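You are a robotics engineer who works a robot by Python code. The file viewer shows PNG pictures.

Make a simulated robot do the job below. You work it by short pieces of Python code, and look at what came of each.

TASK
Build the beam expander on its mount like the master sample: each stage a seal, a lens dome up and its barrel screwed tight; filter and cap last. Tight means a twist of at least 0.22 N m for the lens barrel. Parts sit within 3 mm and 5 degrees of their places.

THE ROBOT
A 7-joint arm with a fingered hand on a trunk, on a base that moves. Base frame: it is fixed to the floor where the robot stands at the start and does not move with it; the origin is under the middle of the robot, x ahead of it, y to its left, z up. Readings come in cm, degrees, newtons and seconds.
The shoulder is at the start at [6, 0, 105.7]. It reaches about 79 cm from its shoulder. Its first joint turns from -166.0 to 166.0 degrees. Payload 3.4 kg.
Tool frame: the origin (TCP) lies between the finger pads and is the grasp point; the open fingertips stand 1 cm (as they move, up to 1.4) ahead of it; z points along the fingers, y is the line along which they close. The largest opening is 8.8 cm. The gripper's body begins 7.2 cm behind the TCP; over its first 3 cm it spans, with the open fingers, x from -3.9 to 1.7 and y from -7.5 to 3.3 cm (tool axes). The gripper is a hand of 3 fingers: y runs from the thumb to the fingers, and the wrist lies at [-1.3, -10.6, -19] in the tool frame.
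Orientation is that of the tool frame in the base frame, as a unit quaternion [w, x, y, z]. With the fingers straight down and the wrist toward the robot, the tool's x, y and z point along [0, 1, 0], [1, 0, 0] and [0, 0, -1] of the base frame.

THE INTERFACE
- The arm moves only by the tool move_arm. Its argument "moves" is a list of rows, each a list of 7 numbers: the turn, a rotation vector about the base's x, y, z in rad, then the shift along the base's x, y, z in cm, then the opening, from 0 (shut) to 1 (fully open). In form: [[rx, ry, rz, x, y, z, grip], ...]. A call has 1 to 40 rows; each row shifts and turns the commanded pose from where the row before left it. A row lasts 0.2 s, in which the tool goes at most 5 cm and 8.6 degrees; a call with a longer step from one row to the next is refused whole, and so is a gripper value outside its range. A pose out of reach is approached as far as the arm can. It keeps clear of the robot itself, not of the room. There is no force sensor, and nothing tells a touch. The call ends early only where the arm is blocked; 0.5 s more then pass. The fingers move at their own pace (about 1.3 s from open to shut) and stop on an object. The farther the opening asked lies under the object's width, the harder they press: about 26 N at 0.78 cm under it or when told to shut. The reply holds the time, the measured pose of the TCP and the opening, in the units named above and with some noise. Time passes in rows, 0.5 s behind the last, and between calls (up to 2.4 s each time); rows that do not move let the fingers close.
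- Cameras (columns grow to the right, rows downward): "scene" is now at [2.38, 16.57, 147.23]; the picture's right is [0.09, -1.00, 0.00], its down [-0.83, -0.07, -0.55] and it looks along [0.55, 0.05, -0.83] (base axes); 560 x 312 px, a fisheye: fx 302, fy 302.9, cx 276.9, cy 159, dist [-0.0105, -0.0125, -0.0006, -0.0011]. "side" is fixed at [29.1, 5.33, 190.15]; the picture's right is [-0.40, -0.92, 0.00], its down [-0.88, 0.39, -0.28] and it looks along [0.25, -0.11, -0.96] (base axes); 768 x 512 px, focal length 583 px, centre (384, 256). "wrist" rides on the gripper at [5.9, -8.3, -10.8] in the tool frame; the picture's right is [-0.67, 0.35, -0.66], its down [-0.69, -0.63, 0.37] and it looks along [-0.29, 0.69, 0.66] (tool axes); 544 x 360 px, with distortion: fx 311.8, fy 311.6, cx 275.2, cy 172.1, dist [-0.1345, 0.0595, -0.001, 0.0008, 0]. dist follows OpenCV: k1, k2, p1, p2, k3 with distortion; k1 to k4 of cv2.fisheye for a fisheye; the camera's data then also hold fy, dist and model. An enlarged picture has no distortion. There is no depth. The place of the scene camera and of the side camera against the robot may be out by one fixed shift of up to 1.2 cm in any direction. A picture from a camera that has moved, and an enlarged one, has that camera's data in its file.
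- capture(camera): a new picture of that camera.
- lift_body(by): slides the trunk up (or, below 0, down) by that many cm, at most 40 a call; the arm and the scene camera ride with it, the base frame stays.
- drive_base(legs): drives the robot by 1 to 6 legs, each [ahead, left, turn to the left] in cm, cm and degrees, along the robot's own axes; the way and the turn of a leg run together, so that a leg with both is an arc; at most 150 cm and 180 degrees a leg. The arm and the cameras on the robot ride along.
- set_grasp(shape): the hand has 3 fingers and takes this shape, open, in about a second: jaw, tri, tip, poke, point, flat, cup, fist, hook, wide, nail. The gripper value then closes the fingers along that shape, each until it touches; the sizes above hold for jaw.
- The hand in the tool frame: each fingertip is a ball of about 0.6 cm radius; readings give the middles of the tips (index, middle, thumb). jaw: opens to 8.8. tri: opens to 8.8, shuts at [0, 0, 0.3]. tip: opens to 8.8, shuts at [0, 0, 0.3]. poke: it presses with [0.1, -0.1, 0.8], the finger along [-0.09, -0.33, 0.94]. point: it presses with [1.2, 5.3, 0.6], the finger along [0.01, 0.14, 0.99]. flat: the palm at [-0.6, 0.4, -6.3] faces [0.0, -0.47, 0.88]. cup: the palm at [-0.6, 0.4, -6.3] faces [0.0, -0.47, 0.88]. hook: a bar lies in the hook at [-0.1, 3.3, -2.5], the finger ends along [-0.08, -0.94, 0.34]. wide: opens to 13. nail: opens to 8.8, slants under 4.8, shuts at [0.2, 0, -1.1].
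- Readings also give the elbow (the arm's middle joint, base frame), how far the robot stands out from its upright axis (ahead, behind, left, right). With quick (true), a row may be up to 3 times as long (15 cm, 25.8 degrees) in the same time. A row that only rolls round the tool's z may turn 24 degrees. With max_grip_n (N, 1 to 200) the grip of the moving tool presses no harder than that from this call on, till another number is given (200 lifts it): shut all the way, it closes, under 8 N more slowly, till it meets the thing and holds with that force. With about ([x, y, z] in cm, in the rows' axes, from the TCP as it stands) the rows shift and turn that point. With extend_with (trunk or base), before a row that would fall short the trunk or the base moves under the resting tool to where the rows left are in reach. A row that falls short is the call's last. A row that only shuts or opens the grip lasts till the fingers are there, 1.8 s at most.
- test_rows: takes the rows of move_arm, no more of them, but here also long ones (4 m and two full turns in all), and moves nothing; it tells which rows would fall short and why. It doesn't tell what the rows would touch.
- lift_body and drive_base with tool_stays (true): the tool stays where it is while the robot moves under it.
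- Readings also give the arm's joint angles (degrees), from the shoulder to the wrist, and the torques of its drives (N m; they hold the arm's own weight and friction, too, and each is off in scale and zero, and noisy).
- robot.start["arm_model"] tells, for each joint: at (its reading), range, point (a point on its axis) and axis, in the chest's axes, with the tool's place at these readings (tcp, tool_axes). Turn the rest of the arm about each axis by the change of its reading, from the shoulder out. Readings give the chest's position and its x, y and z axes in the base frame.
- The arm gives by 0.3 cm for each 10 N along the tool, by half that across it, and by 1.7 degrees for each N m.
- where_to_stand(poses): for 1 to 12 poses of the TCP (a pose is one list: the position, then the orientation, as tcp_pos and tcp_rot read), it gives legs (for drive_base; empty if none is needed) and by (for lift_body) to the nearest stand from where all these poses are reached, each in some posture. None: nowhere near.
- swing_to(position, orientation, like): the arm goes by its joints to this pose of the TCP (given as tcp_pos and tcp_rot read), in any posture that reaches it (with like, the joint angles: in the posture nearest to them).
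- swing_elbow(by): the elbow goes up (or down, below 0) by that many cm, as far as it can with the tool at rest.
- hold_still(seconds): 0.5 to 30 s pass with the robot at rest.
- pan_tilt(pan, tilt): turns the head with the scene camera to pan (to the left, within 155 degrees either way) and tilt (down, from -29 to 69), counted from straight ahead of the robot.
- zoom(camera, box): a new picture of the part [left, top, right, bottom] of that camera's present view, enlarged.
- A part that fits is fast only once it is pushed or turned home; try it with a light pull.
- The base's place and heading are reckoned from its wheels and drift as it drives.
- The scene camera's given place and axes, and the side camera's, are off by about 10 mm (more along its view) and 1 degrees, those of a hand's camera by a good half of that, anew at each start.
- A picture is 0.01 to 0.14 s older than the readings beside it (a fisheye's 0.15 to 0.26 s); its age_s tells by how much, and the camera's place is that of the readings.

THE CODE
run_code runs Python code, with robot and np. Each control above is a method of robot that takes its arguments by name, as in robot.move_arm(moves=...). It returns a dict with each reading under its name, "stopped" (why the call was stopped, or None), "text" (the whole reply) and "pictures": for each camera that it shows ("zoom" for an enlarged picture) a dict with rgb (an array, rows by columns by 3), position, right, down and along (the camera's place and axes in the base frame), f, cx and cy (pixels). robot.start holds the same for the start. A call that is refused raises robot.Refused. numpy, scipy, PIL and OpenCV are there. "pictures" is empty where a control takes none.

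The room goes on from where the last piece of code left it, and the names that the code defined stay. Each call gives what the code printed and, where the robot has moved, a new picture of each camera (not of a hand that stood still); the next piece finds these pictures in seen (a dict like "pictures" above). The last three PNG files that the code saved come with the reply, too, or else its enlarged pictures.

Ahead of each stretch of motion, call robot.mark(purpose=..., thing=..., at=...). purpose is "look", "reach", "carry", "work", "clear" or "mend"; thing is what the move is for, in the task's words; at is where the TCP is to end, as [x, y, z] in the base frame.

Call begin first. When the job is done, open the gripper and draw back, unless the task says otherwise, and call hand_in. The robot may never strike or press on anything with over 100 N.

Request:
begin()

```text
The code runs in /workdir/runs/start0.
time: 0.0
tcp_pos: [27.0, -27.81, 114.93]
tcp_rot: [0.0, 0.707, 0.707, 0.0]
gripper_width: 8.75
shape: jaw
fingertips: [[0.53, 4.89, 0.23], [-0.88, 5.02, 0.36], [-0.03, -5.01, 0.11]]
joint angles: [8.7, -14.6, -51.7, 100.7, 21.8, 70.8, -65.4]
joint torques: [0.14, -1.72, 0.88, -4.86, 0.43, -0.17, 0.03]
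elbow: [1.25, -2.14, 131.42]
trunk travel left (down, up): [-53.0, 6.0]
robot x, y, heading: [0.21, -0.29, 0.1]
stands out: [33.4, 24.5, 24.0, 33.7]
chest position: [-0.03, 0.13, 105.69]
chest axes: [[1.0, 0.0, 0.0008], [0.0, 1.0, -0.0002], [-0.0008, 0.0002, 1.0]]
head pan, tilt: [5.0, 56.6]
at 0 s; pictures: scene, wrist, side
```

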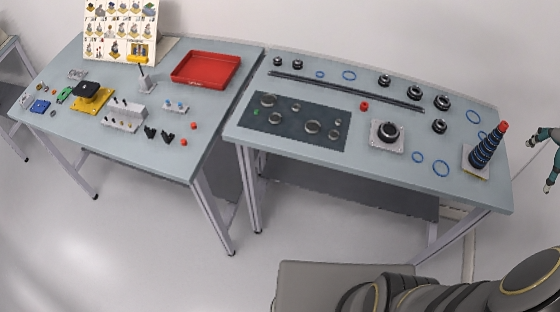

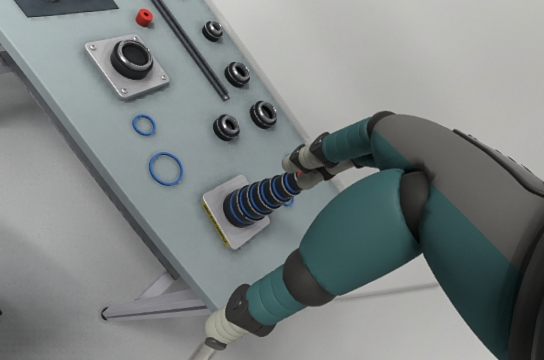

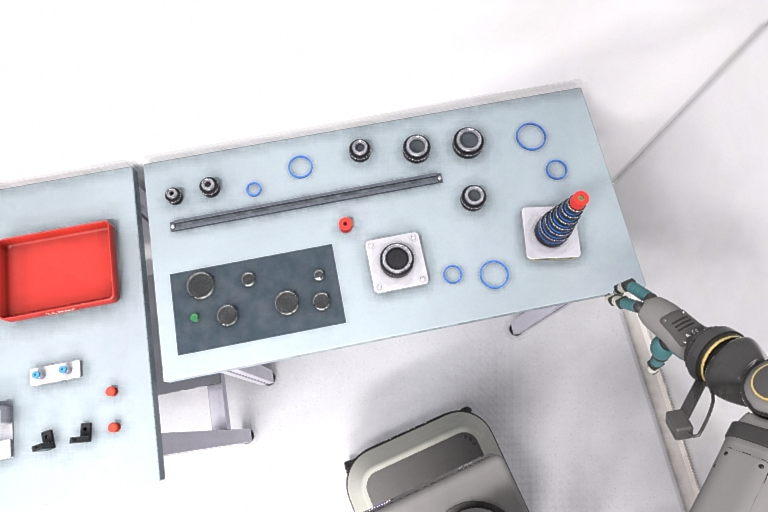

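```python
from PIL import Image
import json
print(robot.start.keys())
print(robot.start['arm_model'])
for k,v in robot.start['pictures'].items():
    print(k,{a:b for a,b in v.items() if a!='rgb'})
def Z(cam,box,name=None):
    r=robot.zoom(camera=cam,box=box)
    p=r['pictures']['zoom']
    if name: Image.fromarray(p['rgb']).save(name)
    return p
z1=Z('side',[160,230,360,370],'z1.png')
z2=Z('side',[340,200,530,320],'z2.png')
z3=Z('side',[490,170,630,280],'z3.png')
print(z1['rgb'].shape, {a:b for a,b in z1.items() if a!='rgb'})
```

```text
dict_keys(['stopped', 'text', 'time', 'tcp_pos', 'tcp_rot', 'gripper_width', 'shape', 'fingertips', 'joint angles', 'joint torques', 'elbow', 'trunk travel left (down, up)', 'robot x, y, heading', 'stands out', 'chest position', 'chest axes', 'head pan, tilt', 'pictures', 'arm_model'])
{'at': [8.74, -14.59, -51.67, 100.7, 21.77, 70.8, -65.4], 'range': [[-164.0, 164.0], [-84.0, 118.0], [-147.0, 147.0], [2.0, 147.0], [-164.0, 164.0], [-115.0, 115.0], [-172.0, 172.0]], 'point': [[6.08, -0.01, -15.32], [6.09, -0.02, 0.03], [4.15, 0.28, 7.59], [1.25, -1.99, 25.77], [5.81, -10.95, 28.86], [16.62, -29.09, 28.29], [20.83, -29.08, 22.7]], 'axis': [[-0.0008, 0.0002, -1.0], [0.152, 0.9884, 0.0], [-0.2481, 0.0381, 0.968], [0.8448, 0.4975, 0.1969], [0.5119, -0.8586, -0.0267], [0.7267, 0.4163, 0.5464], [0.6009, 0.0001, -0.7993]], 'slides': [False, False, False, False, False, False, False], 'tcp': [27.19, -27.81, 9.3], 'tool_axes': [[-0.0001, 1.0, 0.0001], [1.0, 0.0001, -0.0011], [-0.0011, 0.0001, -1.0]]}
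scene {'position': array([  2.38,  16.57, 147.23]), 'right': array([ 8.800e-02, -9.961e-01,  2.000e-04]), 'down': array([-0.8309, -0.0735, -0.5515]), 'along': array([ 0.5494,  0.0483, -0.8342]), 'f': 302.0, 'cx': 276.9, 'cy': 159.0, 'fy': 302.9, 'dist': array([-0.0105, -0.0125, -0.0006, -0.0011]), 'model': 'fisheye', 'age_s': 0.23}
wrist {'position': array([ 18.75, -22.  , 125.93]), 'right': array([ 0.348 , -0.669 ,  0.6567]), 'down': array([-0.629 , -0.6861, -0.3656]), 'along': array([ 0.6951, -0.2859, -0.6596]), 'f': 311.8, 'cx': 275.2, 'cy': 172.1, 'fy': 311.6, 'dist': array([-0.1345,  0.0595, -0.001 ,  0.0008,  0.    ]), 'model': 'radial', 'age_s': 0.026}
side {'position': array([ 29.1 ,   5.33, 190.15]), 'right': array([-0.4012, -0.916 ,  0.    ]), 'down': array([-0.8801,  0.3854, -0.2773]), 'along': array([ 0.254 , -0.1112, -0.9608]), 'f': 582.8, 'cx': 384.0, 'cy': 256.0, 'age_s': 0.097}
(512, 768, 3) {'position': array([ 29.1 ,   5.33, 190.15]), 'right': array([-0.4012, -0.916 ,  0.    ]), 'down': array([-0.8801,  0.3854, -0.2773]), 'along': array([ 0.254 , -0.1112, -0.9608]), 'f': 2131.3, 'cx': 837.5, 'cy': 95.1, 'age_s': 0.097}
at 0 s; pictures: z1.png, z2.png, z3.png
```

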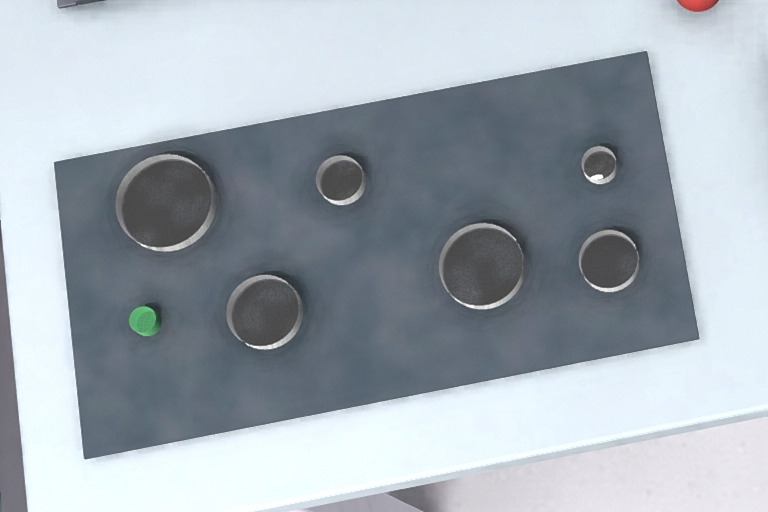

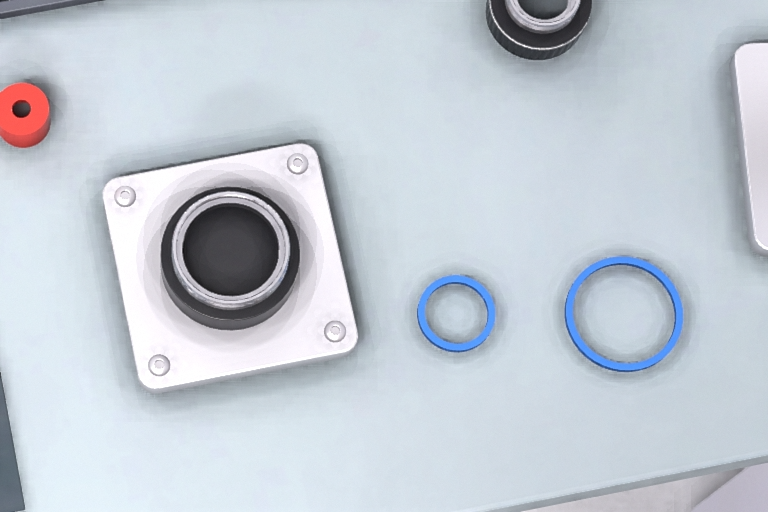

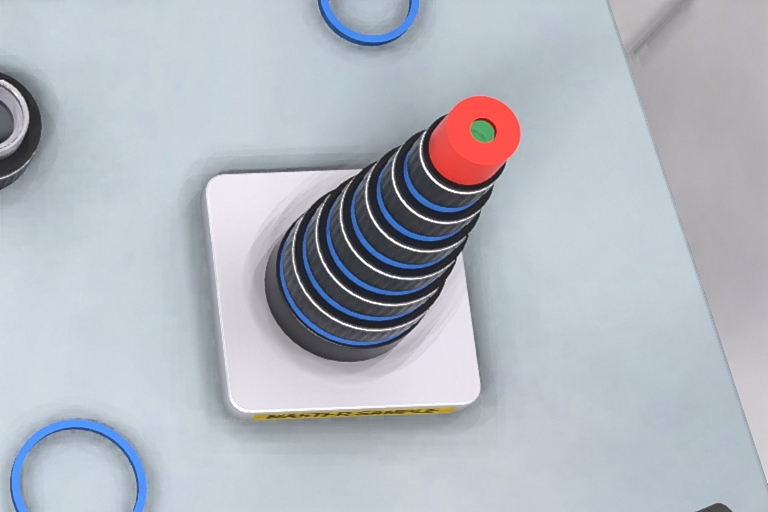

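```python
z4=Z('side',[150,140,330,240],'z4.png')
z5=Z('side',[335,115,505,225],'z5.png')
z6=Z('scene',[420,100,540,190],'z6.png')
```

```text
at 0 s; pictures: z4.png, z5.png, z6.png
```

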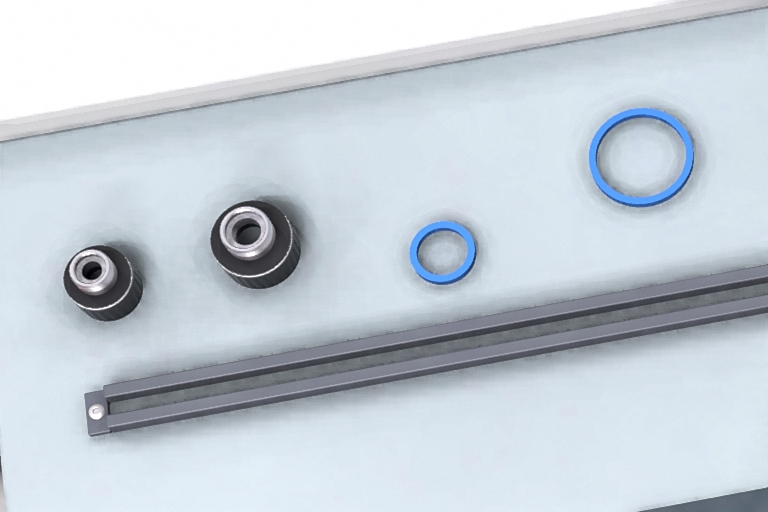

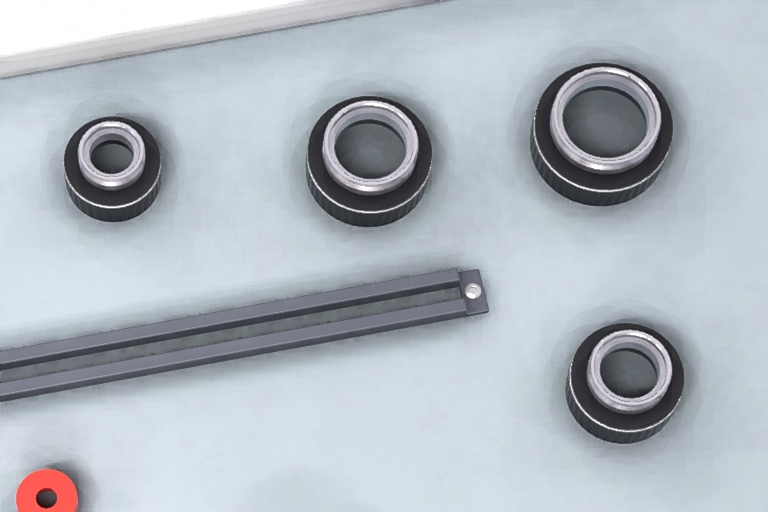

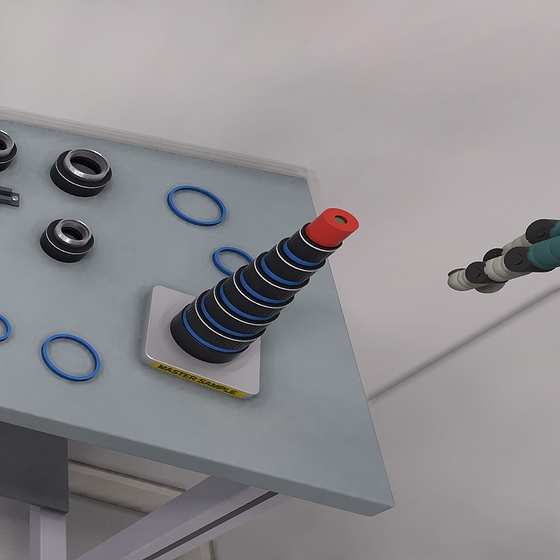

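```python
z7=Z('scene',[235,80,360,160],'z7.png')
z8=Z('scene',[350,70,460,165],'z8.png')
z9=Z('wrist',[190,150,320,260],'z9.png')
```

```text
at 0 s; pictures: z7.png, z8.png, z9.png
```

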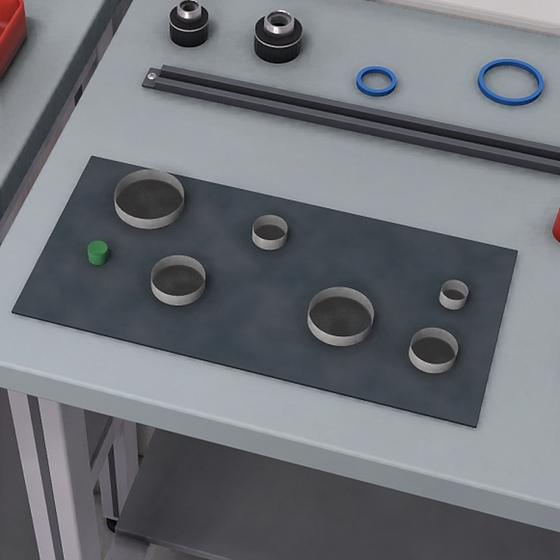

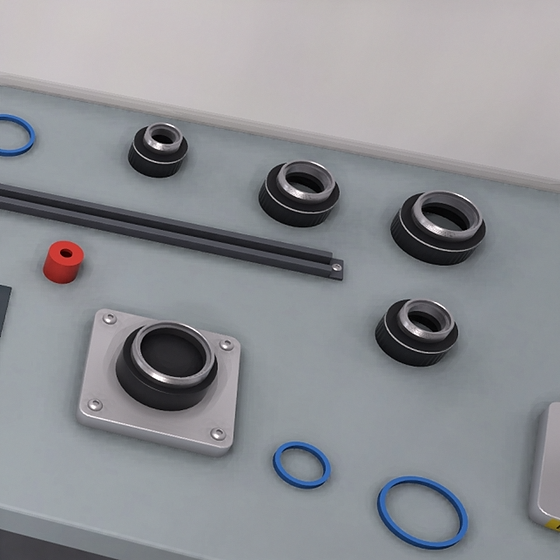

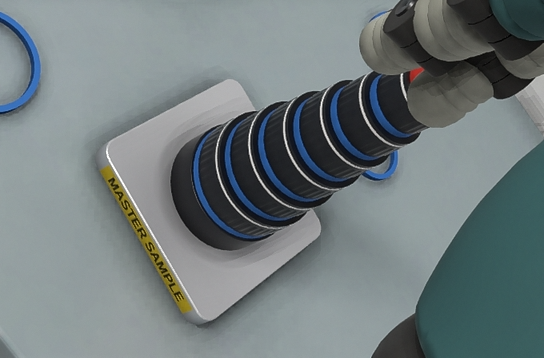

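```python
lens_side={'L1':(201,285),'L2':(287,302),'L3':(227,315),'L4':(321,301),'L5':(249,279),'L6':(319,275),'F':(195,317)}
ims=[]
for k,(u,v) in lens_side.items():
    p=Z('side',[u-24,v-16,u+24,v+16])
    ims.append(Image.fromarray(p['rgb']).resize((576,384)))
W=Image.new('RGB',(576*3,384*3))
for i,im in enumerate(ims): W.paste(im,((i%3)*576,(i//3)*384))
W.save('a.png')
lens_scene={'L1':(269,101),'L2':(312,126),'L3':(275,118),'L4':(333,135),'L5':(296,108),'L6':(338,122),'F':(257,112)}
ims=[]
for k,(u,v) in lens_scene.items():
    p=Z('scene',[u-14,v-14,u+14,v+14])
    ims.append(Image.fromarray(p['rgb']).resize((500,500)))
W=Image.new('RGB',(500*3,500*3))
for i,im in enumerate(ims): W.paste(im,((i%3)*500,(i//3)*500))
W.save('b.png')
```

```text
at 0 s; pictures: a.png, b.png
```

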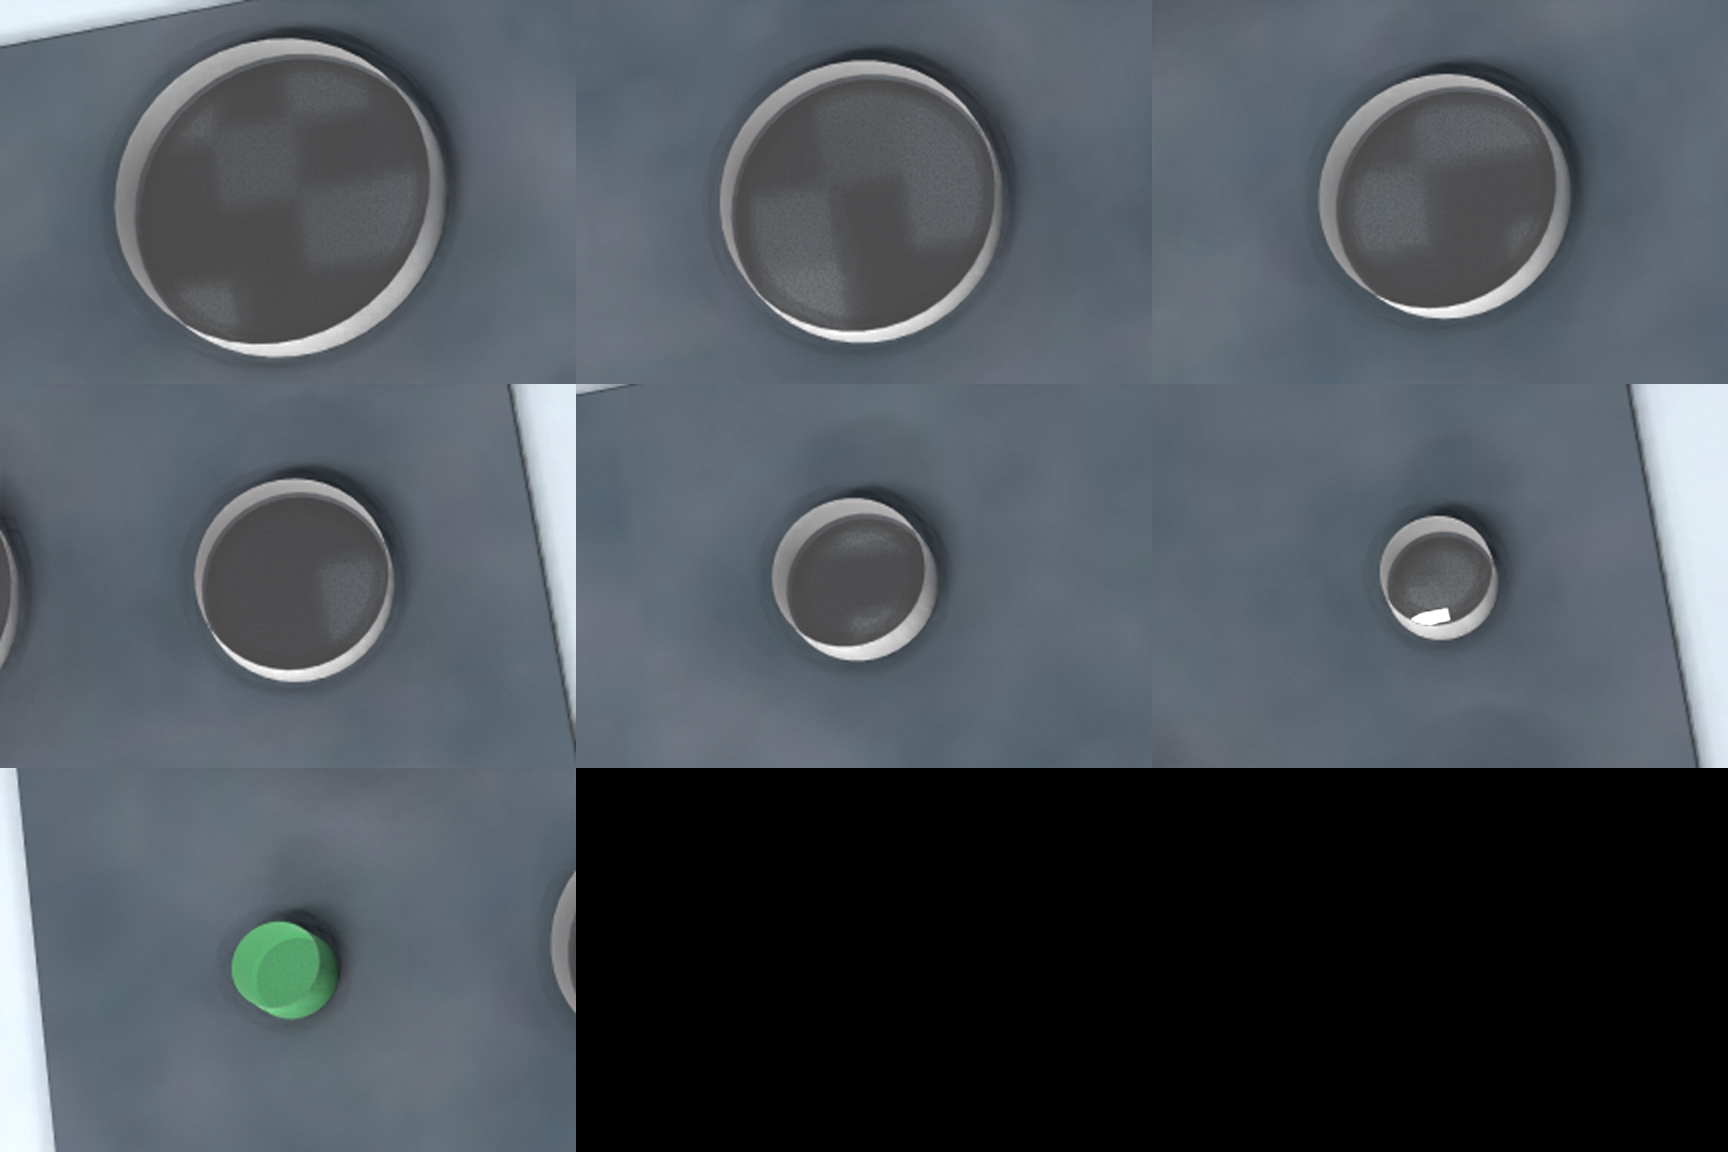

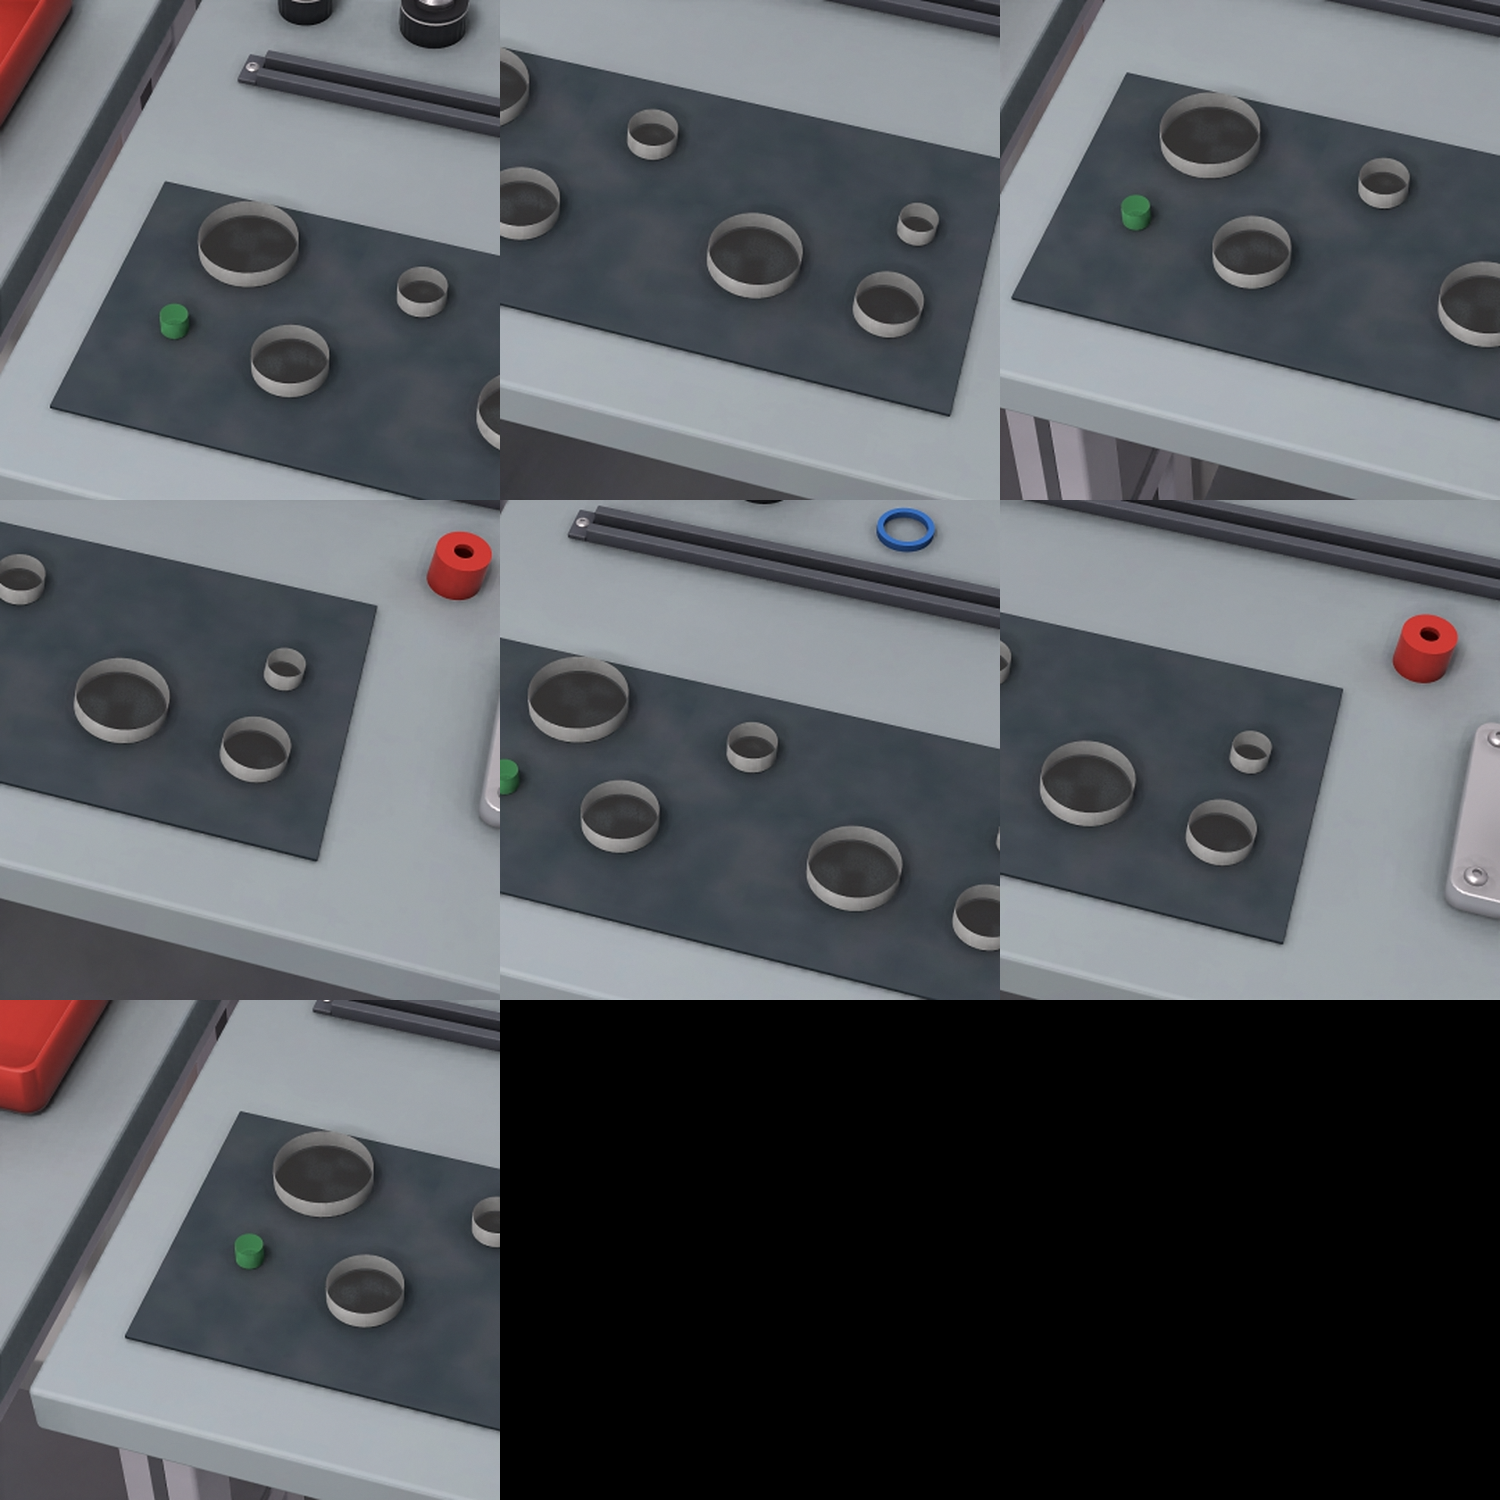

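```python
import cv2, pickle
from scipy.spatial.transform import Rotation as Rot
from scipy.optimize import least_squares
from PIL import ImageDraw
def camR(p): return np.array([p['right'],p['down'],p['along']],float)
def orth(R):
    u,s,vt=np.linalg.svd(R); return u@vt
def proj(p,X):
    X=np.atleast_2d(np.array(X,float)); R=orth(camR(p)); Y=(X-p['position'])@R.T
    x=Y[:,0]/Y[:,2]; y=Y[:,1]/Y[:,2]
    m=p.get('model'); fy=p.get('fy',p['f'])
    if m=='fisheye':
        k=p['dist']; r=np.hypot(Y[:,0],Y[:,1])+1e-12; th=np.arctan2(r,Y[:,2]); td=th*(1+k[0]*th**2+k[1]*th**4+k[2]*th**6+k[3]*th**8)
        x=Y[:,0]/r*td; y=Y[:,1]/r*td
    elif m=='radial':
        k1,k2,p1,p2,k3=p['dist']; r2=x*x+y*y; d=1+k1*r2+k2*r2*r2+k3*r2**3
        x,y=x*d+2*p1*x*y+p2*(r2+2*x*x), y*d+p1*(r2+2*y*y)+2*p2*x*y
    return np.c_[p['f']*x+p['cx'],fy*y+p['cy']]
def ray(p,uv):
    uv=np.atleast_2d(np.array(uv,float)); fy=p.get('fy',p['f']); m=p.get('model')
    K=np.array([[p['f'],0,p['cx']],[0,fy,p['cy']],[0,0,1.]])
    if m=='fisheye': n=cv2.fisheye.undistortPoints(uv[None],K,np.array(p['dist'],float))[0]
    elif m=='radial': n=cv2.undistortPointsIter(uv[:,None],K,np.array(p['dist'],float),None,None,(3,50,1e-9))[:,0]
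    else: n=np.c_[(uv[:,0]-p['cx'])/p['f'],(uv[:,1]-p['cy'])/fy]
    d=np.c_[n,np.ones(len(n))]@orth(camR(p)); return d/np.linalg.norm(d,axis=1)[:,None]
def onz(p,uv,z):
    d=ray(p,uv); t=(z-p['position'][2])/d[:,2]; return p['position']+d*t[:,None]
def tri(obs):
    A=np.zeros((3,3)); b=np.zeros(3)
    for p,uv in obs:
        d=ray(p,uv)[0]; M=np.eye(3)-np.outer(d,d); A+=M; b+=M@p['position']
    X=np.linalg.solve(A,b)
    return X,[float(np.linalg.norm(np.cross(X-p['position'],ray(p,uv)[0]))) for p,uv in obs]
for a,b in [((55,162),(91,156)),((647,51),(517,251)),((699,339),(476,427)),((85,459),(12,312))]:
    print(tri([(z1,a),(z7,b)]))
for a,b in [((124,195),(110,318)),((297,163),(227,344)),((335,331),(218,434)),((159,365),(96,405)),((21,108),(66,252))]:
    print(tri([(z2,a),(z8,b)]))
print(tri([(z3,(483,130)),(z6,(341,219))]))
for p in (z6,z7,z8,z9): print({a:b for a,b in p.items() if a!='rgb'})
```

```text
(array([70.51004927, 30.48742435, 82.14926026]), [1.2322593691663566, 1.2322593691663701])
(array([63.49563178,  0.38904165, 82.63503331]), [0.7898434184893147, 0.7898434184893194])
(array([48.0574168 ,  3.8177019 , 83.72288939]), [0.7490669511872612, 0.7490669511872527])
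(array([55.02996983, 33.58749733, 83.00703689]), [1.243477236265532, 1.243477236265522])
(array([59.89507639, -6.18083097, 84.00739847]), [0.7331404947829544, 0.7331404947829453])
(array([ 58.05982909, -14.15865362,  84.11469222]), [0.6033928395355196, 0.6033928395355286])
(array([ 49.85214741, -12.25487289,  84.51266448]), [0.5336296654616334, 0.533629665461631])
(array([51.59427903, -4.3307246 , 84.52783378]), [0.6955698802462842, 0.6955698802462845])
(array([65.72340395, -3.4105381 , 84.39835446]), [0.7663973939537936, 0.7663973939538032])
(array([ 48.69539632, -38.52086974, 101.21614585]), [0.04665657322018162, 0.046656573220195556])
{'position': array([  2.38,  16.57, 147.23]), 'right': array([ 8.800e-02, -9.961e-01,  2.000e-04]), 'down': array([-0.8309, -0.0735, -0.5515]), 'along': array([ 0.5494,  0.0483, -0.8342]), 'f': 759.2, 'cx': -391.3, 'cy': 331.2, 'age_s': 0.23}
{'position': array([  2.38,  16.57, 147.23]), 'right': array([ 8.800e-02, -9.961e-01,  2.000e-04]), 'down': array([-0.8309, -0.0735, -0.5515]), 'along': array([ 0.5494,  0.0483, -0.8342]), 'f': 1294.9, 'cx': 184.9, 'cy': 455.4, 'age_s': 0.23}
{'position': array([  2.38,  16.57, 147.23]), 'right': array([ 8.800e-02, -9.961e-01,  2.000e-04]), 'down': array([-0.8309, -0.0735, -0.5515]), 'along': array([ 0.5494,  0.0483, -0.8342]), 'f': 1169.2, 'cx': -289.1, 'cy': 472.1, 'age_s': 0.23}
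{'position': array([ 18.75, -22.  , 125.93]), 'right': array([ 0.348 , -0.669 ,  0.6567]), 'down': array([-0.629 , -0.6861, -0.3656]), 'along': array([ 0.6951, -0.2859, -0.6596]), 'f': 995.9, 'cx': 338.4, 'cy': 71.1, 'age_s': 0.026}
at 0 s; pictures: none, as the robot has not moved
```

```python
S0=robot.start['pictures']['side']; C0=robot.start['pictures']['scene']; W0=robot.start['pictures']['wrist']
rough={'B1':(468,144),'B2':(417,150),'B3':(473,199),'B4':(360,152),'B5':(210,188),'B6':(174,197),
'S1':(531,137),'S2':(494,274),'S3':(301,167),'S4':(556,169),'S5':(453,274),'S6':(254,189),'cap':(346,226),'mount':(397,262),'master':(552,232)}
rough.update(lens_side)
for k,uv in rough.items(): print(k,onz(S0,uv,83).round(1))
for uv in [(145,164),(581,88),(645,290),(163,382)]: print('table',onz(S0,uv,83).round(1))
h1=Z('side',[590,260,718,385],'a.png')
h2=Z('scene',[500,110,560,200],'b.png')
Image.fromarray(W0['rgb']).resize((1632,1080),Image.LANCZOS).save('c.png')
```

```text
B1 [[ 72.2 -32.1  83. ]]
B2 [[ 75.2 -22.1  83. ]]
B3 [[ 61.1 -27.8  83. ]]
B4 [[ 79.4 -11.4  83. ]]
B5 [[84.1 18.9 83. ]]
B6 [[85.1 26.  83. ]]
S1 [[ 68.5 -44.6  83. ]]
S2 [[ 45.8 -24.8  83. ]]
S3 [[81.1  0.7 83. ]]
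S4 [[ 60.2 -45.8  83. ]]
S5 [[ 48.9 -17.6  83. ]]
S6 [[80.4 11.  83. ]]
cap [[65.9 -2.7 83. ]]
mount [[55.3 -8.9 83. ]]
master [[ 48.8 -38.8  83. ]]
L1 [[66.1 26.8 83. ]]
L2 [[56.5 13.1 83. ]]
L3 [[58.7 24.2 83. ]]
L4 [[54.1  7.2 83. ]]
L5 [[63.5 18.1 83. ]]
L6 [[58.9  5.7 83. ]]
F [[60.7 29.8 83. ]]
table [[94.2 29.1 83. ]]
table [[ 74.4 -59.4  83. ]]
table [[ 31.6 -49.4  83. ]]
table [[51.8 38.9 83. ]]
at 0 s; pictures: a.png, b.png, c.png
```

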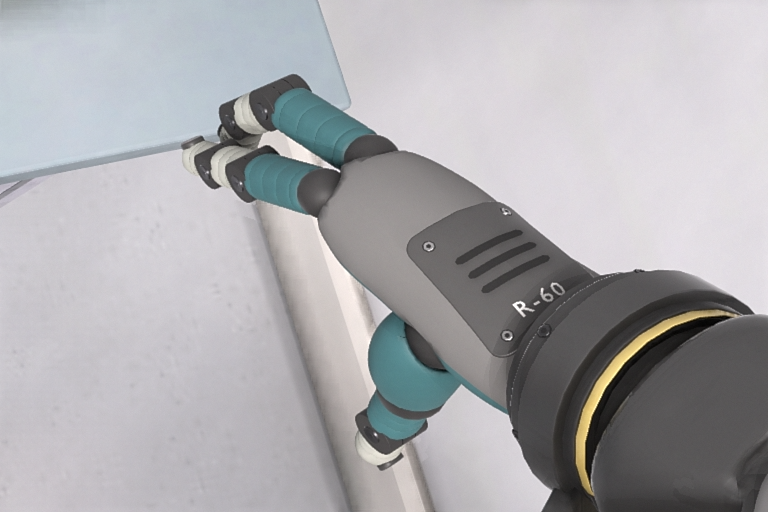

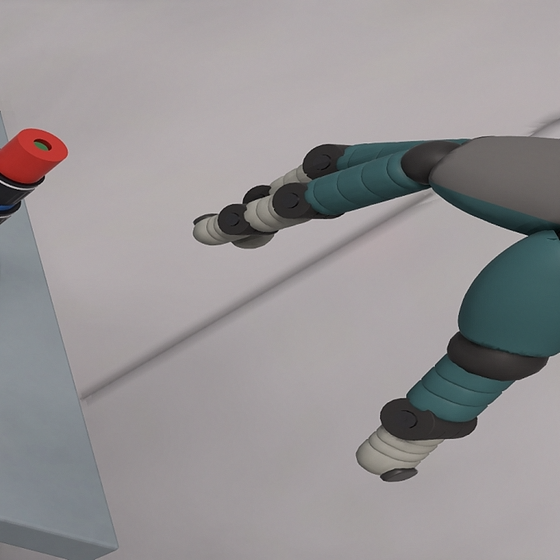

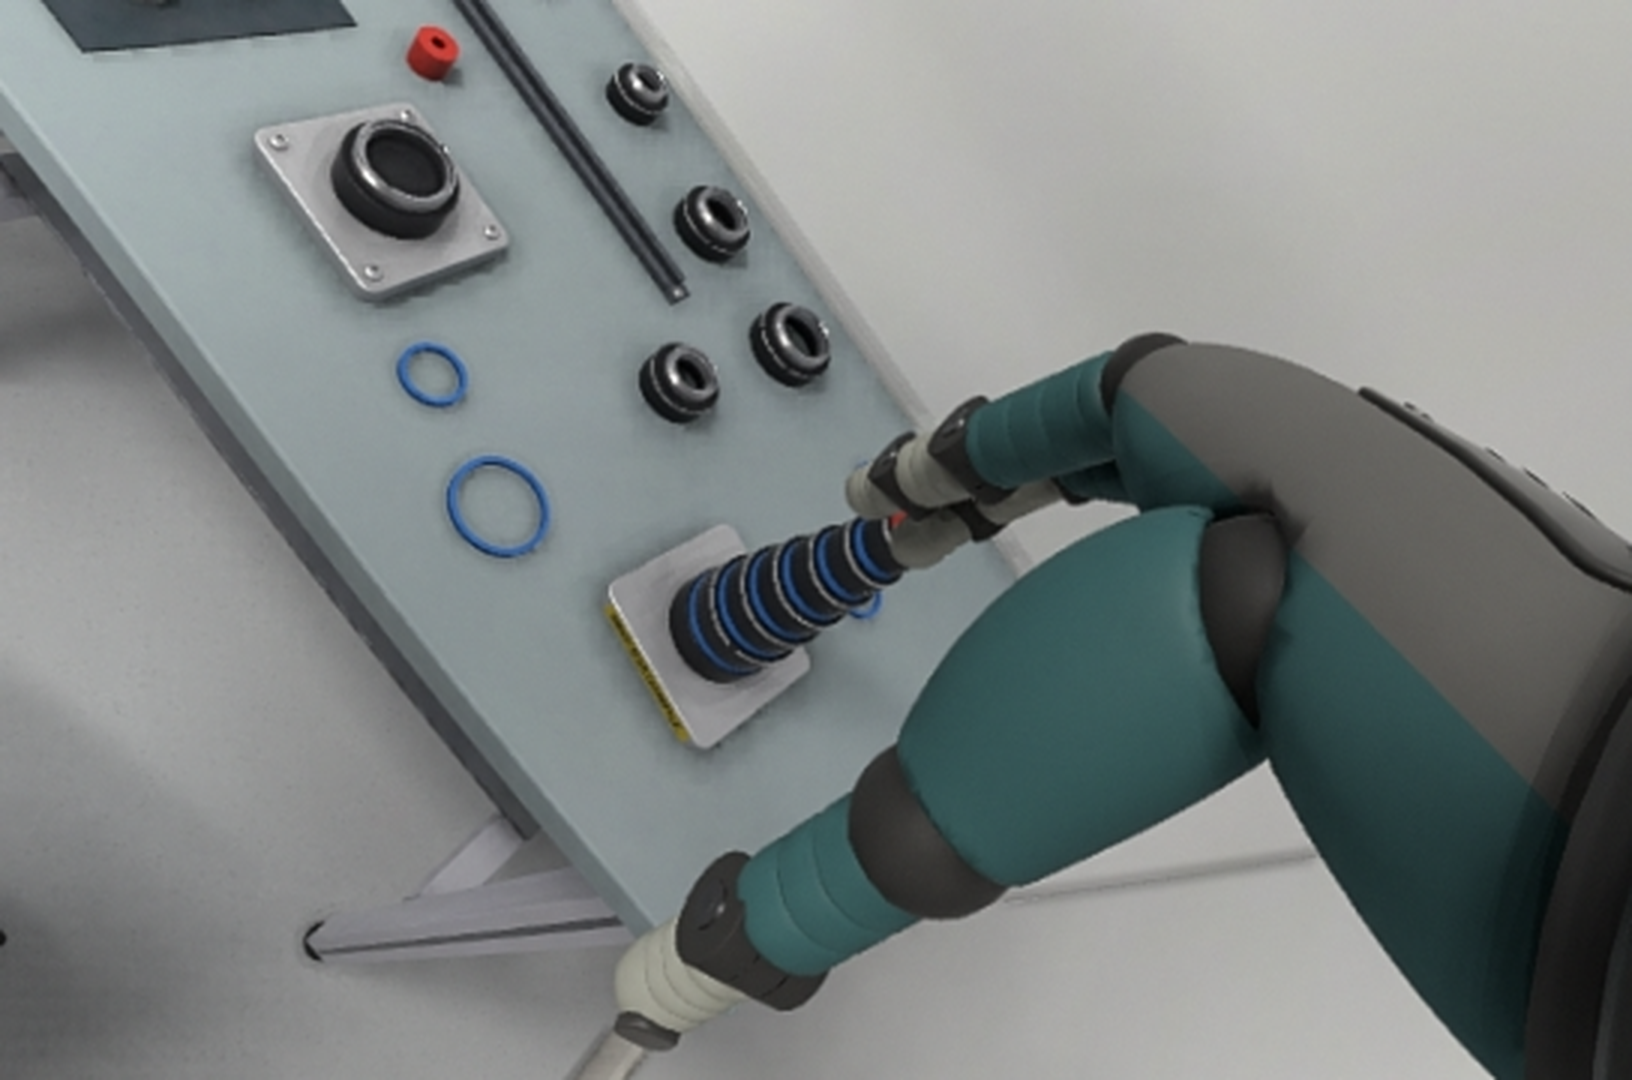

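```python
for i in range(4):
    r=robot.capture(camera='wrist'); p=r['pictures']['wrist']
    print(p['position'],p['right'],p['along'],{k:v for k,v in r.items() if k not in('pictures','text')})
print(r['text'])
for i in range(2):
    r=robot.capture(camera='scene'); p=r['pictures']['scene']; print(p['position'],p['right'],p['along'])
import inspect
print([m for m in dir(robot) if not m.startswith('_')])
r=robot.test_rows(moves=[[0,0,0,20,10,-20,1]]); print(r)
hb=Z('side',[330,390,540,512],'a.png')
```

```text
[ 18.75 -22.   125.93] [ 0.348  -0.669   0.6567] [ 0.6951 -0.2859 -0.6596] {'stopped': None, 'taken': ''}
[ 18.75 -22.   125.93] [ 0.348  -0.669   0.6567] [ 0.6951 -0.2859 -0.6596] {'stopped': None, 'taken': ''}
[ 18.75 -22.   125.93] [ 0.348  -0.669   0.6567] [ 0.6951 -0.2859 -0.6596] {'stopped': None, 'taken': ''}
[ 18.75 -22.   125.93] [ 0.348  -0.669   0.6567] [ 0.6951 -0.2859 -0.6596] {'stopped': None, 'taken': ''}
taken
[  2.38  16.57 147.23] [ 8.800e-02 -9.961e-01  2.000e-04] [ 0.5494  0.0483 -0.8342]
[  2.38  16.57 147.23] [ 8.800e-02 -9.961e-01  2.000e-04] [ 0.5494  0.0483 -0.8342]
['Refused', 'start']
{'stopped': None, 'text': 'every row is in reach\nfingertips at the last pose, as now bent (base frame): [[52.0, -17.3, 94.8], [52.1, -18.7, 94.7], [42.1, -17.8, 94.9]]', 'every row is in reach': '', 'fingertips at the last pose, as now bent (base frame)': [[52.0, -17.3, 94.8], [52.1, -18.7, 94.7], [42.1, -17.8, 94.9]], 'pictures': {}}
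at 0 s; pictures: scene, wrist, side, a.png
```

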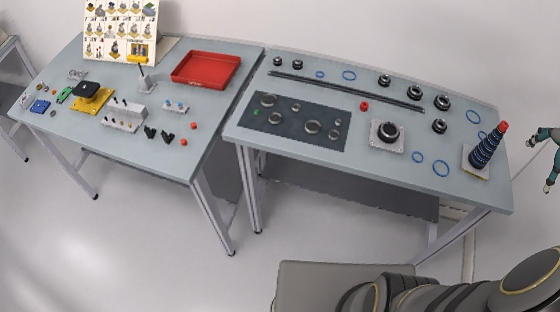

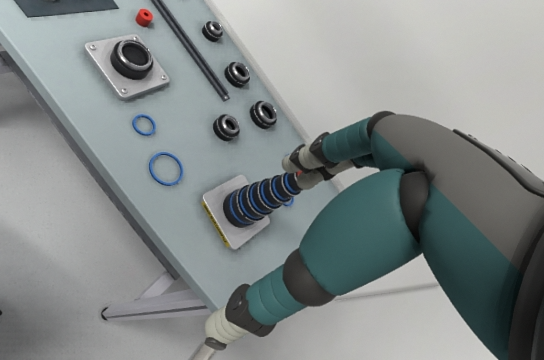

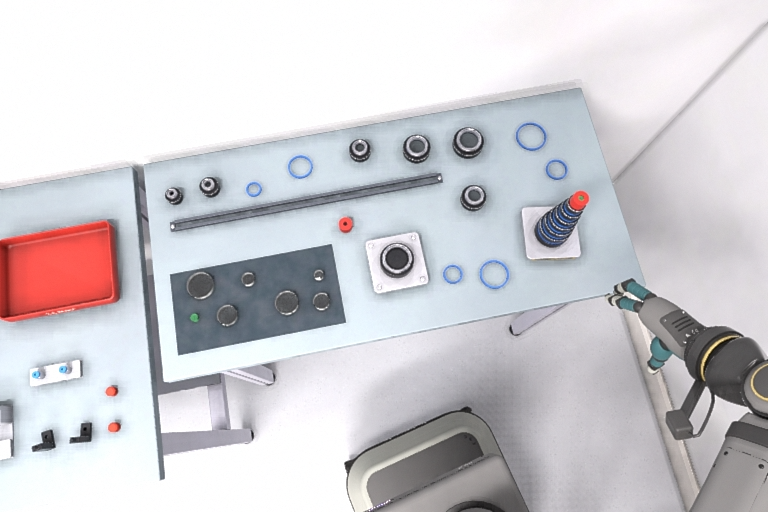

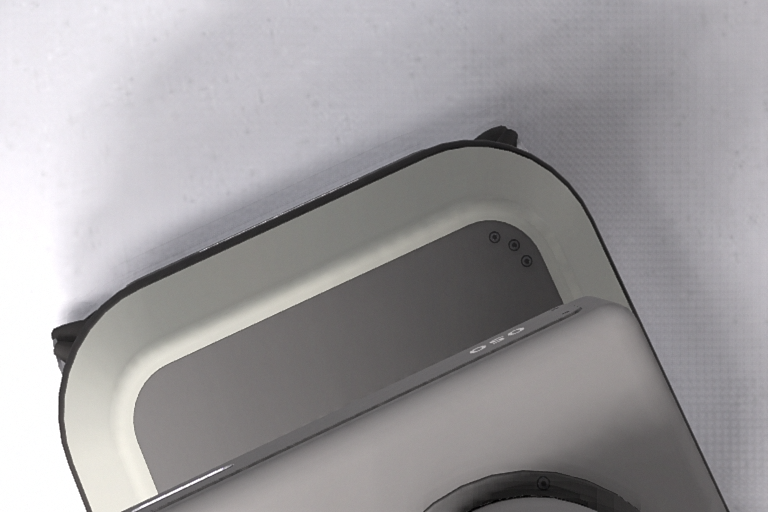

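```python
AM=robot.start['arm_model']
q0=np.array(AM['at']); PT=np.array(AM['point']); AX=np.array(AM['axis']); AX/=np.linalg.norm(AX,axis=1)[:,None]
QR=np.array(AM['range']); T0=np.array(AM['tcp']); R0t=orth(np.array(AM['tool_axes']).T)
def fk(q,full=False):
    R=np.eye(3); t=np.zeros(3); pts=[]; axs=[]
    for i in range(7):
        pts.append(R@PT[i]+t); axs.append(R@AX[i])
        Ri=Rot.from_rotvec(AX[i]*np.radians(q[i]-q0[i])).as_matrix()
        t=t+R@(PT[i]-Ri@PT[i]); R=R@Ri
    if full: return R@T0+t,R@R0t,np.array(pts),np.array(axs)
    return R@T0+t,R@R0t
RD=np.array([[0,1,0],[1,0,0],[0,0,-1.]]).T
def Rz(a): return Rot.from_euler('z',a,degrees=True).as_matrix()
def Ryaw(a): return Rz(a)@RD
def quat(R):
    x,y,z,w=Rot.from_matrix(R).as_quat(); return [w,x,y,z]
def q2R(q): return Rot.from_quat([q[1],q[2],q[3],q[0]]).as_matrix()
def ik(p,R,qs,it=80):
    q=np.array(qs,float)
    for k in range(it):
        t,Rc,pts,axs=fk(q,True)
        e=np.r_[p-t,20*Rot.from_matrix(R@Rc.T).as_rotvec()]
        if np.linalg.norm(e)<0.01: break
        J=np.r_[np.cross(axs,t-pts).T,20*axs.T]
        free=np.ones(7,bool)
        for rep in range(2):
            Jf=J*free
            dq=np.degrees(Jf.T@np.linalg.solve(Jf@Jf.T+1.0*np.eye(6),e))
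            hit=((q+dq<QR[:,0])|(q+dq>QR[:,1]))&((q<=QR[:,0]+1e-6)|(q>=QR[:,1]-1e-6))
            if not hit.any(): break
            free&=~hit
        dq*=min(1,15/np.abs(dq).max())
        q=np.clip(q+dq,QR[:,0],QR[:,1])
    return q,np.linalg.norm(e)
print(fk(q0))
for uv,z in [((408,432),25),((408,432),15),((425,476),100),((425,476),110),((425,476),80)]: print(z,onz(S0,uv,z))
print(tri([(S0,(497,457)),(C0,(415,266))]))
P={k:onz(S0,uv,83)[0] for k,uv in rough.items()}
poses=[]
for k,yaw in [('B6',35),('B5',30),('S1',-35),('B1',-25),('S4',-35),('L1',35),('F',40),('B4',0),('mount',0)]:
    poses.append(list(P[k]+[0,0,1])+quat(Ryaw(yaw)))
print(robot.where_to_stand(poses=[[float(a) for a in p] for p in poses]))
```

```text
(array([ 27.19, -27.81,   9.3 ]), array([[-9.99449386e-05,  9.99999390e-01, -1.10000432e-03],
       [ 9.99999990e-01,  1.00054938e-04,  9.99449386e-05],
       [ 1.00054938e-04, -1.09999432e-03, -9.99999390e-01]]))
25 [[24.62594214  0.18351913 25.        ]]
15 [[24.3550334 -0.1281055 15.       ]]
100 [[ 20.09369643   2.77725366 100.        ]]
110 [[ 21.09273176   3.0604202  110.        ]]
80 [[18.09562575  2.21092058 80.        ]]
(array([16.74826571, -9.7650679 , 90.56444863]), [0.5215613295371536, 0.5215613295371443])
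{'stopped': None, 'text': 'legs: [[37.5, -7.5, 0.0], [0.0, 0.0, 15.0]]\nby: -30.0', 'legs': [[37.5, -7.5, 0.0], [0.0, 0.0, 15.0]], 'by': -30.0, 'pictures': {}}
at 0 s; pictures: scene, wrist, side
```

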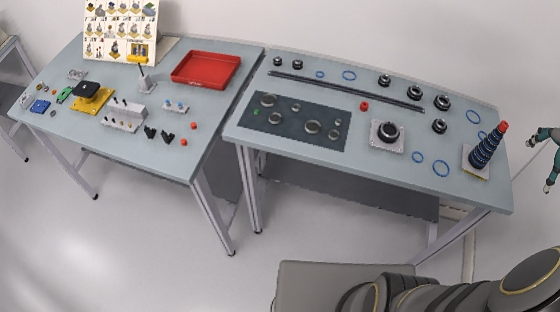

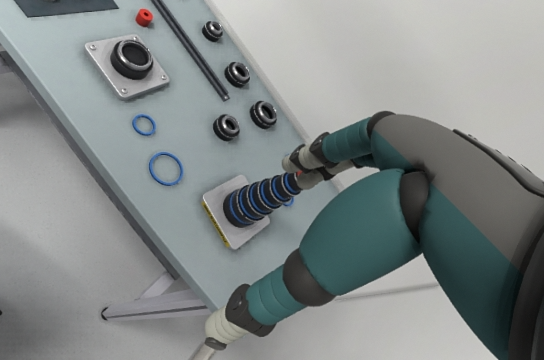

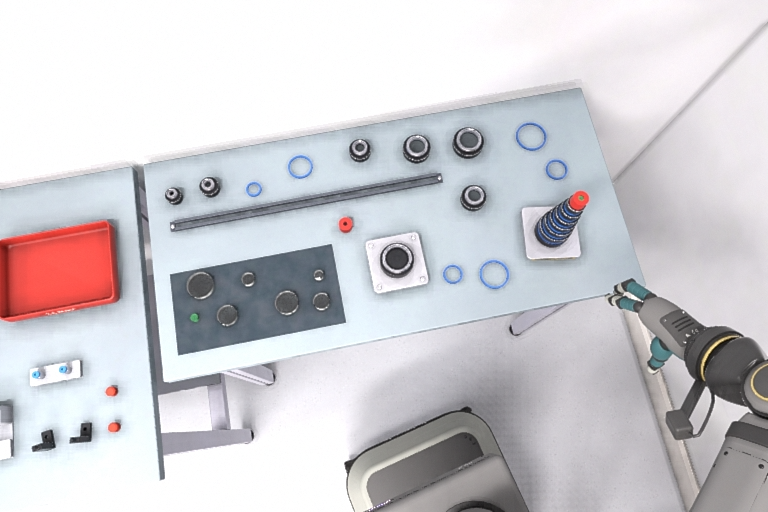

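```python
u1=Z('scene',[220,130,520,312],'a.png')
nT=np.array([0.975,-0.223,0]); vT=np.array([0.223,0.975,0])
def toChest(p,R,stand):
    x,y,h,zc=stand
    return Rz(-h)@(np.array(p)-[x,y,zc]), Rz(-h)@R
rng=np.random.default_rng(0)
# wrist centre reach
t,R,pts,axs=fk(q0,True)
print('wrist in tool',R.T@(pts[5]-t),R.T@(pts[6]-t), R.T@axs[6])
best=0
for q4 in np.arange(2,60,2):
    for q3 in np.arange(-140,141,20):
        q=q0.copy(); q[3]=q4;q[2]=q3; t,R,pts,axs=fk(q,True); d=np.linalg.norm(pts[5]-pts[1])
        if d>best: best=d; bq=(q3,q4)
print(best,bq)
for u in (17,19,21):
  for v in (6,9):
    b=u*nT+v*vT; sh=b+6.1*nT
    print(u,v,{k:round(float(np.linalg.norm((P[k]-sh)[:2])-10.6),1) for k in ['B6','B5','S6','S1','B1','S4','L1','F','mount','S2','L4']})
```

```text
wrist in tool [ -1.27704353 -10.59101051 -18.9784893 ] [ -1.2680236   -6.37486311 -13.39312273] [-4.00316013e-05  6.01790511e-01  7.98653980e-01]
57.5227760774839 (np.int64(140), np.int64(14))
17 6 {'B6': 55.7, 'B5': 52.3, 'S6': 46.9, 'S1': 53.0, 'B1': 47.9, 'S4': 48.5, 'L1': 39.0, 'F': 36.4, 'mount': 22.3, 'S2': 23.0, 'L4': 20.4}
17 9 {'B6': 54.0, 'B5': 50.9, 'S6': 45.7, 'S1': 54.6, 'B1': 49.0, 'S4': 50.4, 'L1': 37.0, 'F': 34.1, 'mount': 22.6, 'S2': 24.9, 'L4': 19.2}
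19 6 {'B6': 54.1, 'B5': 50.6, 'S6': 45.0, 'S1': 51.3, 'B1': 46.0, 'S4': 46.9, 'L1': 37.6, 'F': 35.1, 'mount': 20.3, 'S2': 21.4, 'L4': 18.6}
19 9 {'B6': 52.3, 'B5': 49.1, 'S6': 43.9, 'S1': 53.0, 'B1': 47.2, 'S4': 48.9, 'L1': 35.5, 'F': 32.8, 'mount': 20.7, 'S2': 23.4, 'L4': 17.3}
21 6 {'B6': 52.5, 'B5': 48.9, 'S6': 43.2, 'S1': 49.6, 'B1': 44.2, 'S4': 45.4, 'L1': 36.3, 'F': 34.0, 'mount': 18.3, 'S2': 19.9, 'L4': 16.8}
21 9 {'B6': 50.7, 'B5': 47.3, 'S6': 42.0, 'S1': 51.4, 'B1': 45.4, 'S4': 47.5, 'L1': 34.1, 'F': 31.5, 'mount': 18.7, 'S2': 21.9, 'L4': 15.5}
at 0 s; pictures: a.png
```

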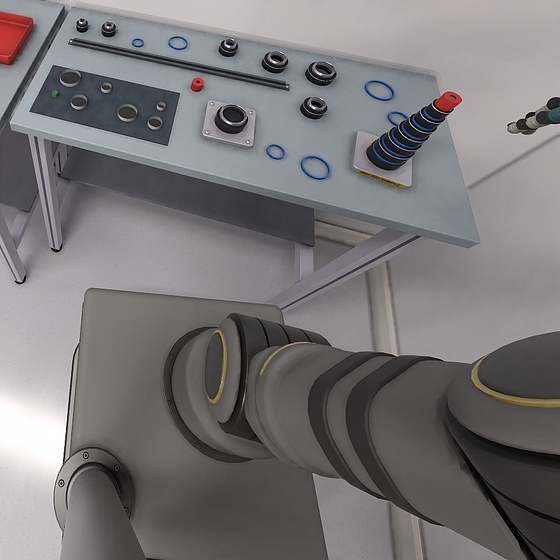

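```python
def cp(p): return {k:(np.array(v) if isinstance(v,(list,np.ndarray)) else v) for k,v in p.items()}
SZ={}
for k,(u,v) in rough.items():
    SZ[k]=cp(Z('side',[u-48,v-32,u+48,v+32]))
print(SZ['mount']['f'],SZ['mount']['rgb'].shape)
p=Z('side',[397-24,262-16,397+24,262+16]); print(p['f'])
def tile(ims,n,name,sz=None):
    ims=[Image.fromarray(i) if isinstance(i,np.ndarray) else i for i in ims]
    if sz: ims=[i.resize(sz,Image.LANCZOS) for i in ims]
    w=max(i.size[0] for i in ims);h=max(i.size[1] for i in ims)
    W=Image.new('RGB',(w*n,h*((len(ims)+n-1)//n)))
    for i,im in enumerate(ims): W.paste(im,((i%n)*w,(i//n)*h))
    W.save(name)
def crop(p,X,rad,out=600):
    uv=proj(p,X)[0]; d=np.linalg.norm(np.array(X)-p['position']); s=rad*p['f']/d
    return Image.fromarray(p['rgb']).resize((out,out),Image.LANCZOS,box=None) if False else Image.fromarray(p['rgb']).transform((out,out),Image.EXTENT,(uv[0]-s,uv[1]-s,uv[0]+s,uv[1]+s),Image.BICUBIC)
tile([crop(SZ[k],P[k],4) for k in ['mount','B1','B3','B5','B6','cap']],3,'a.png')
wm=cp(Z('wrist',[85,25,175,95])); print(wm['f'])
wb=cp(Z('wrist',[200,50,290,145])); print(wb['f'])
tile([wm['rgb'],wb['rgb']],1,'b.png',(1088,720))
```

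```text
4662.1 (512, 768, 3)
9324.3
1427.1
1136.9
at 0 s; pictures: a.png, b.png
```

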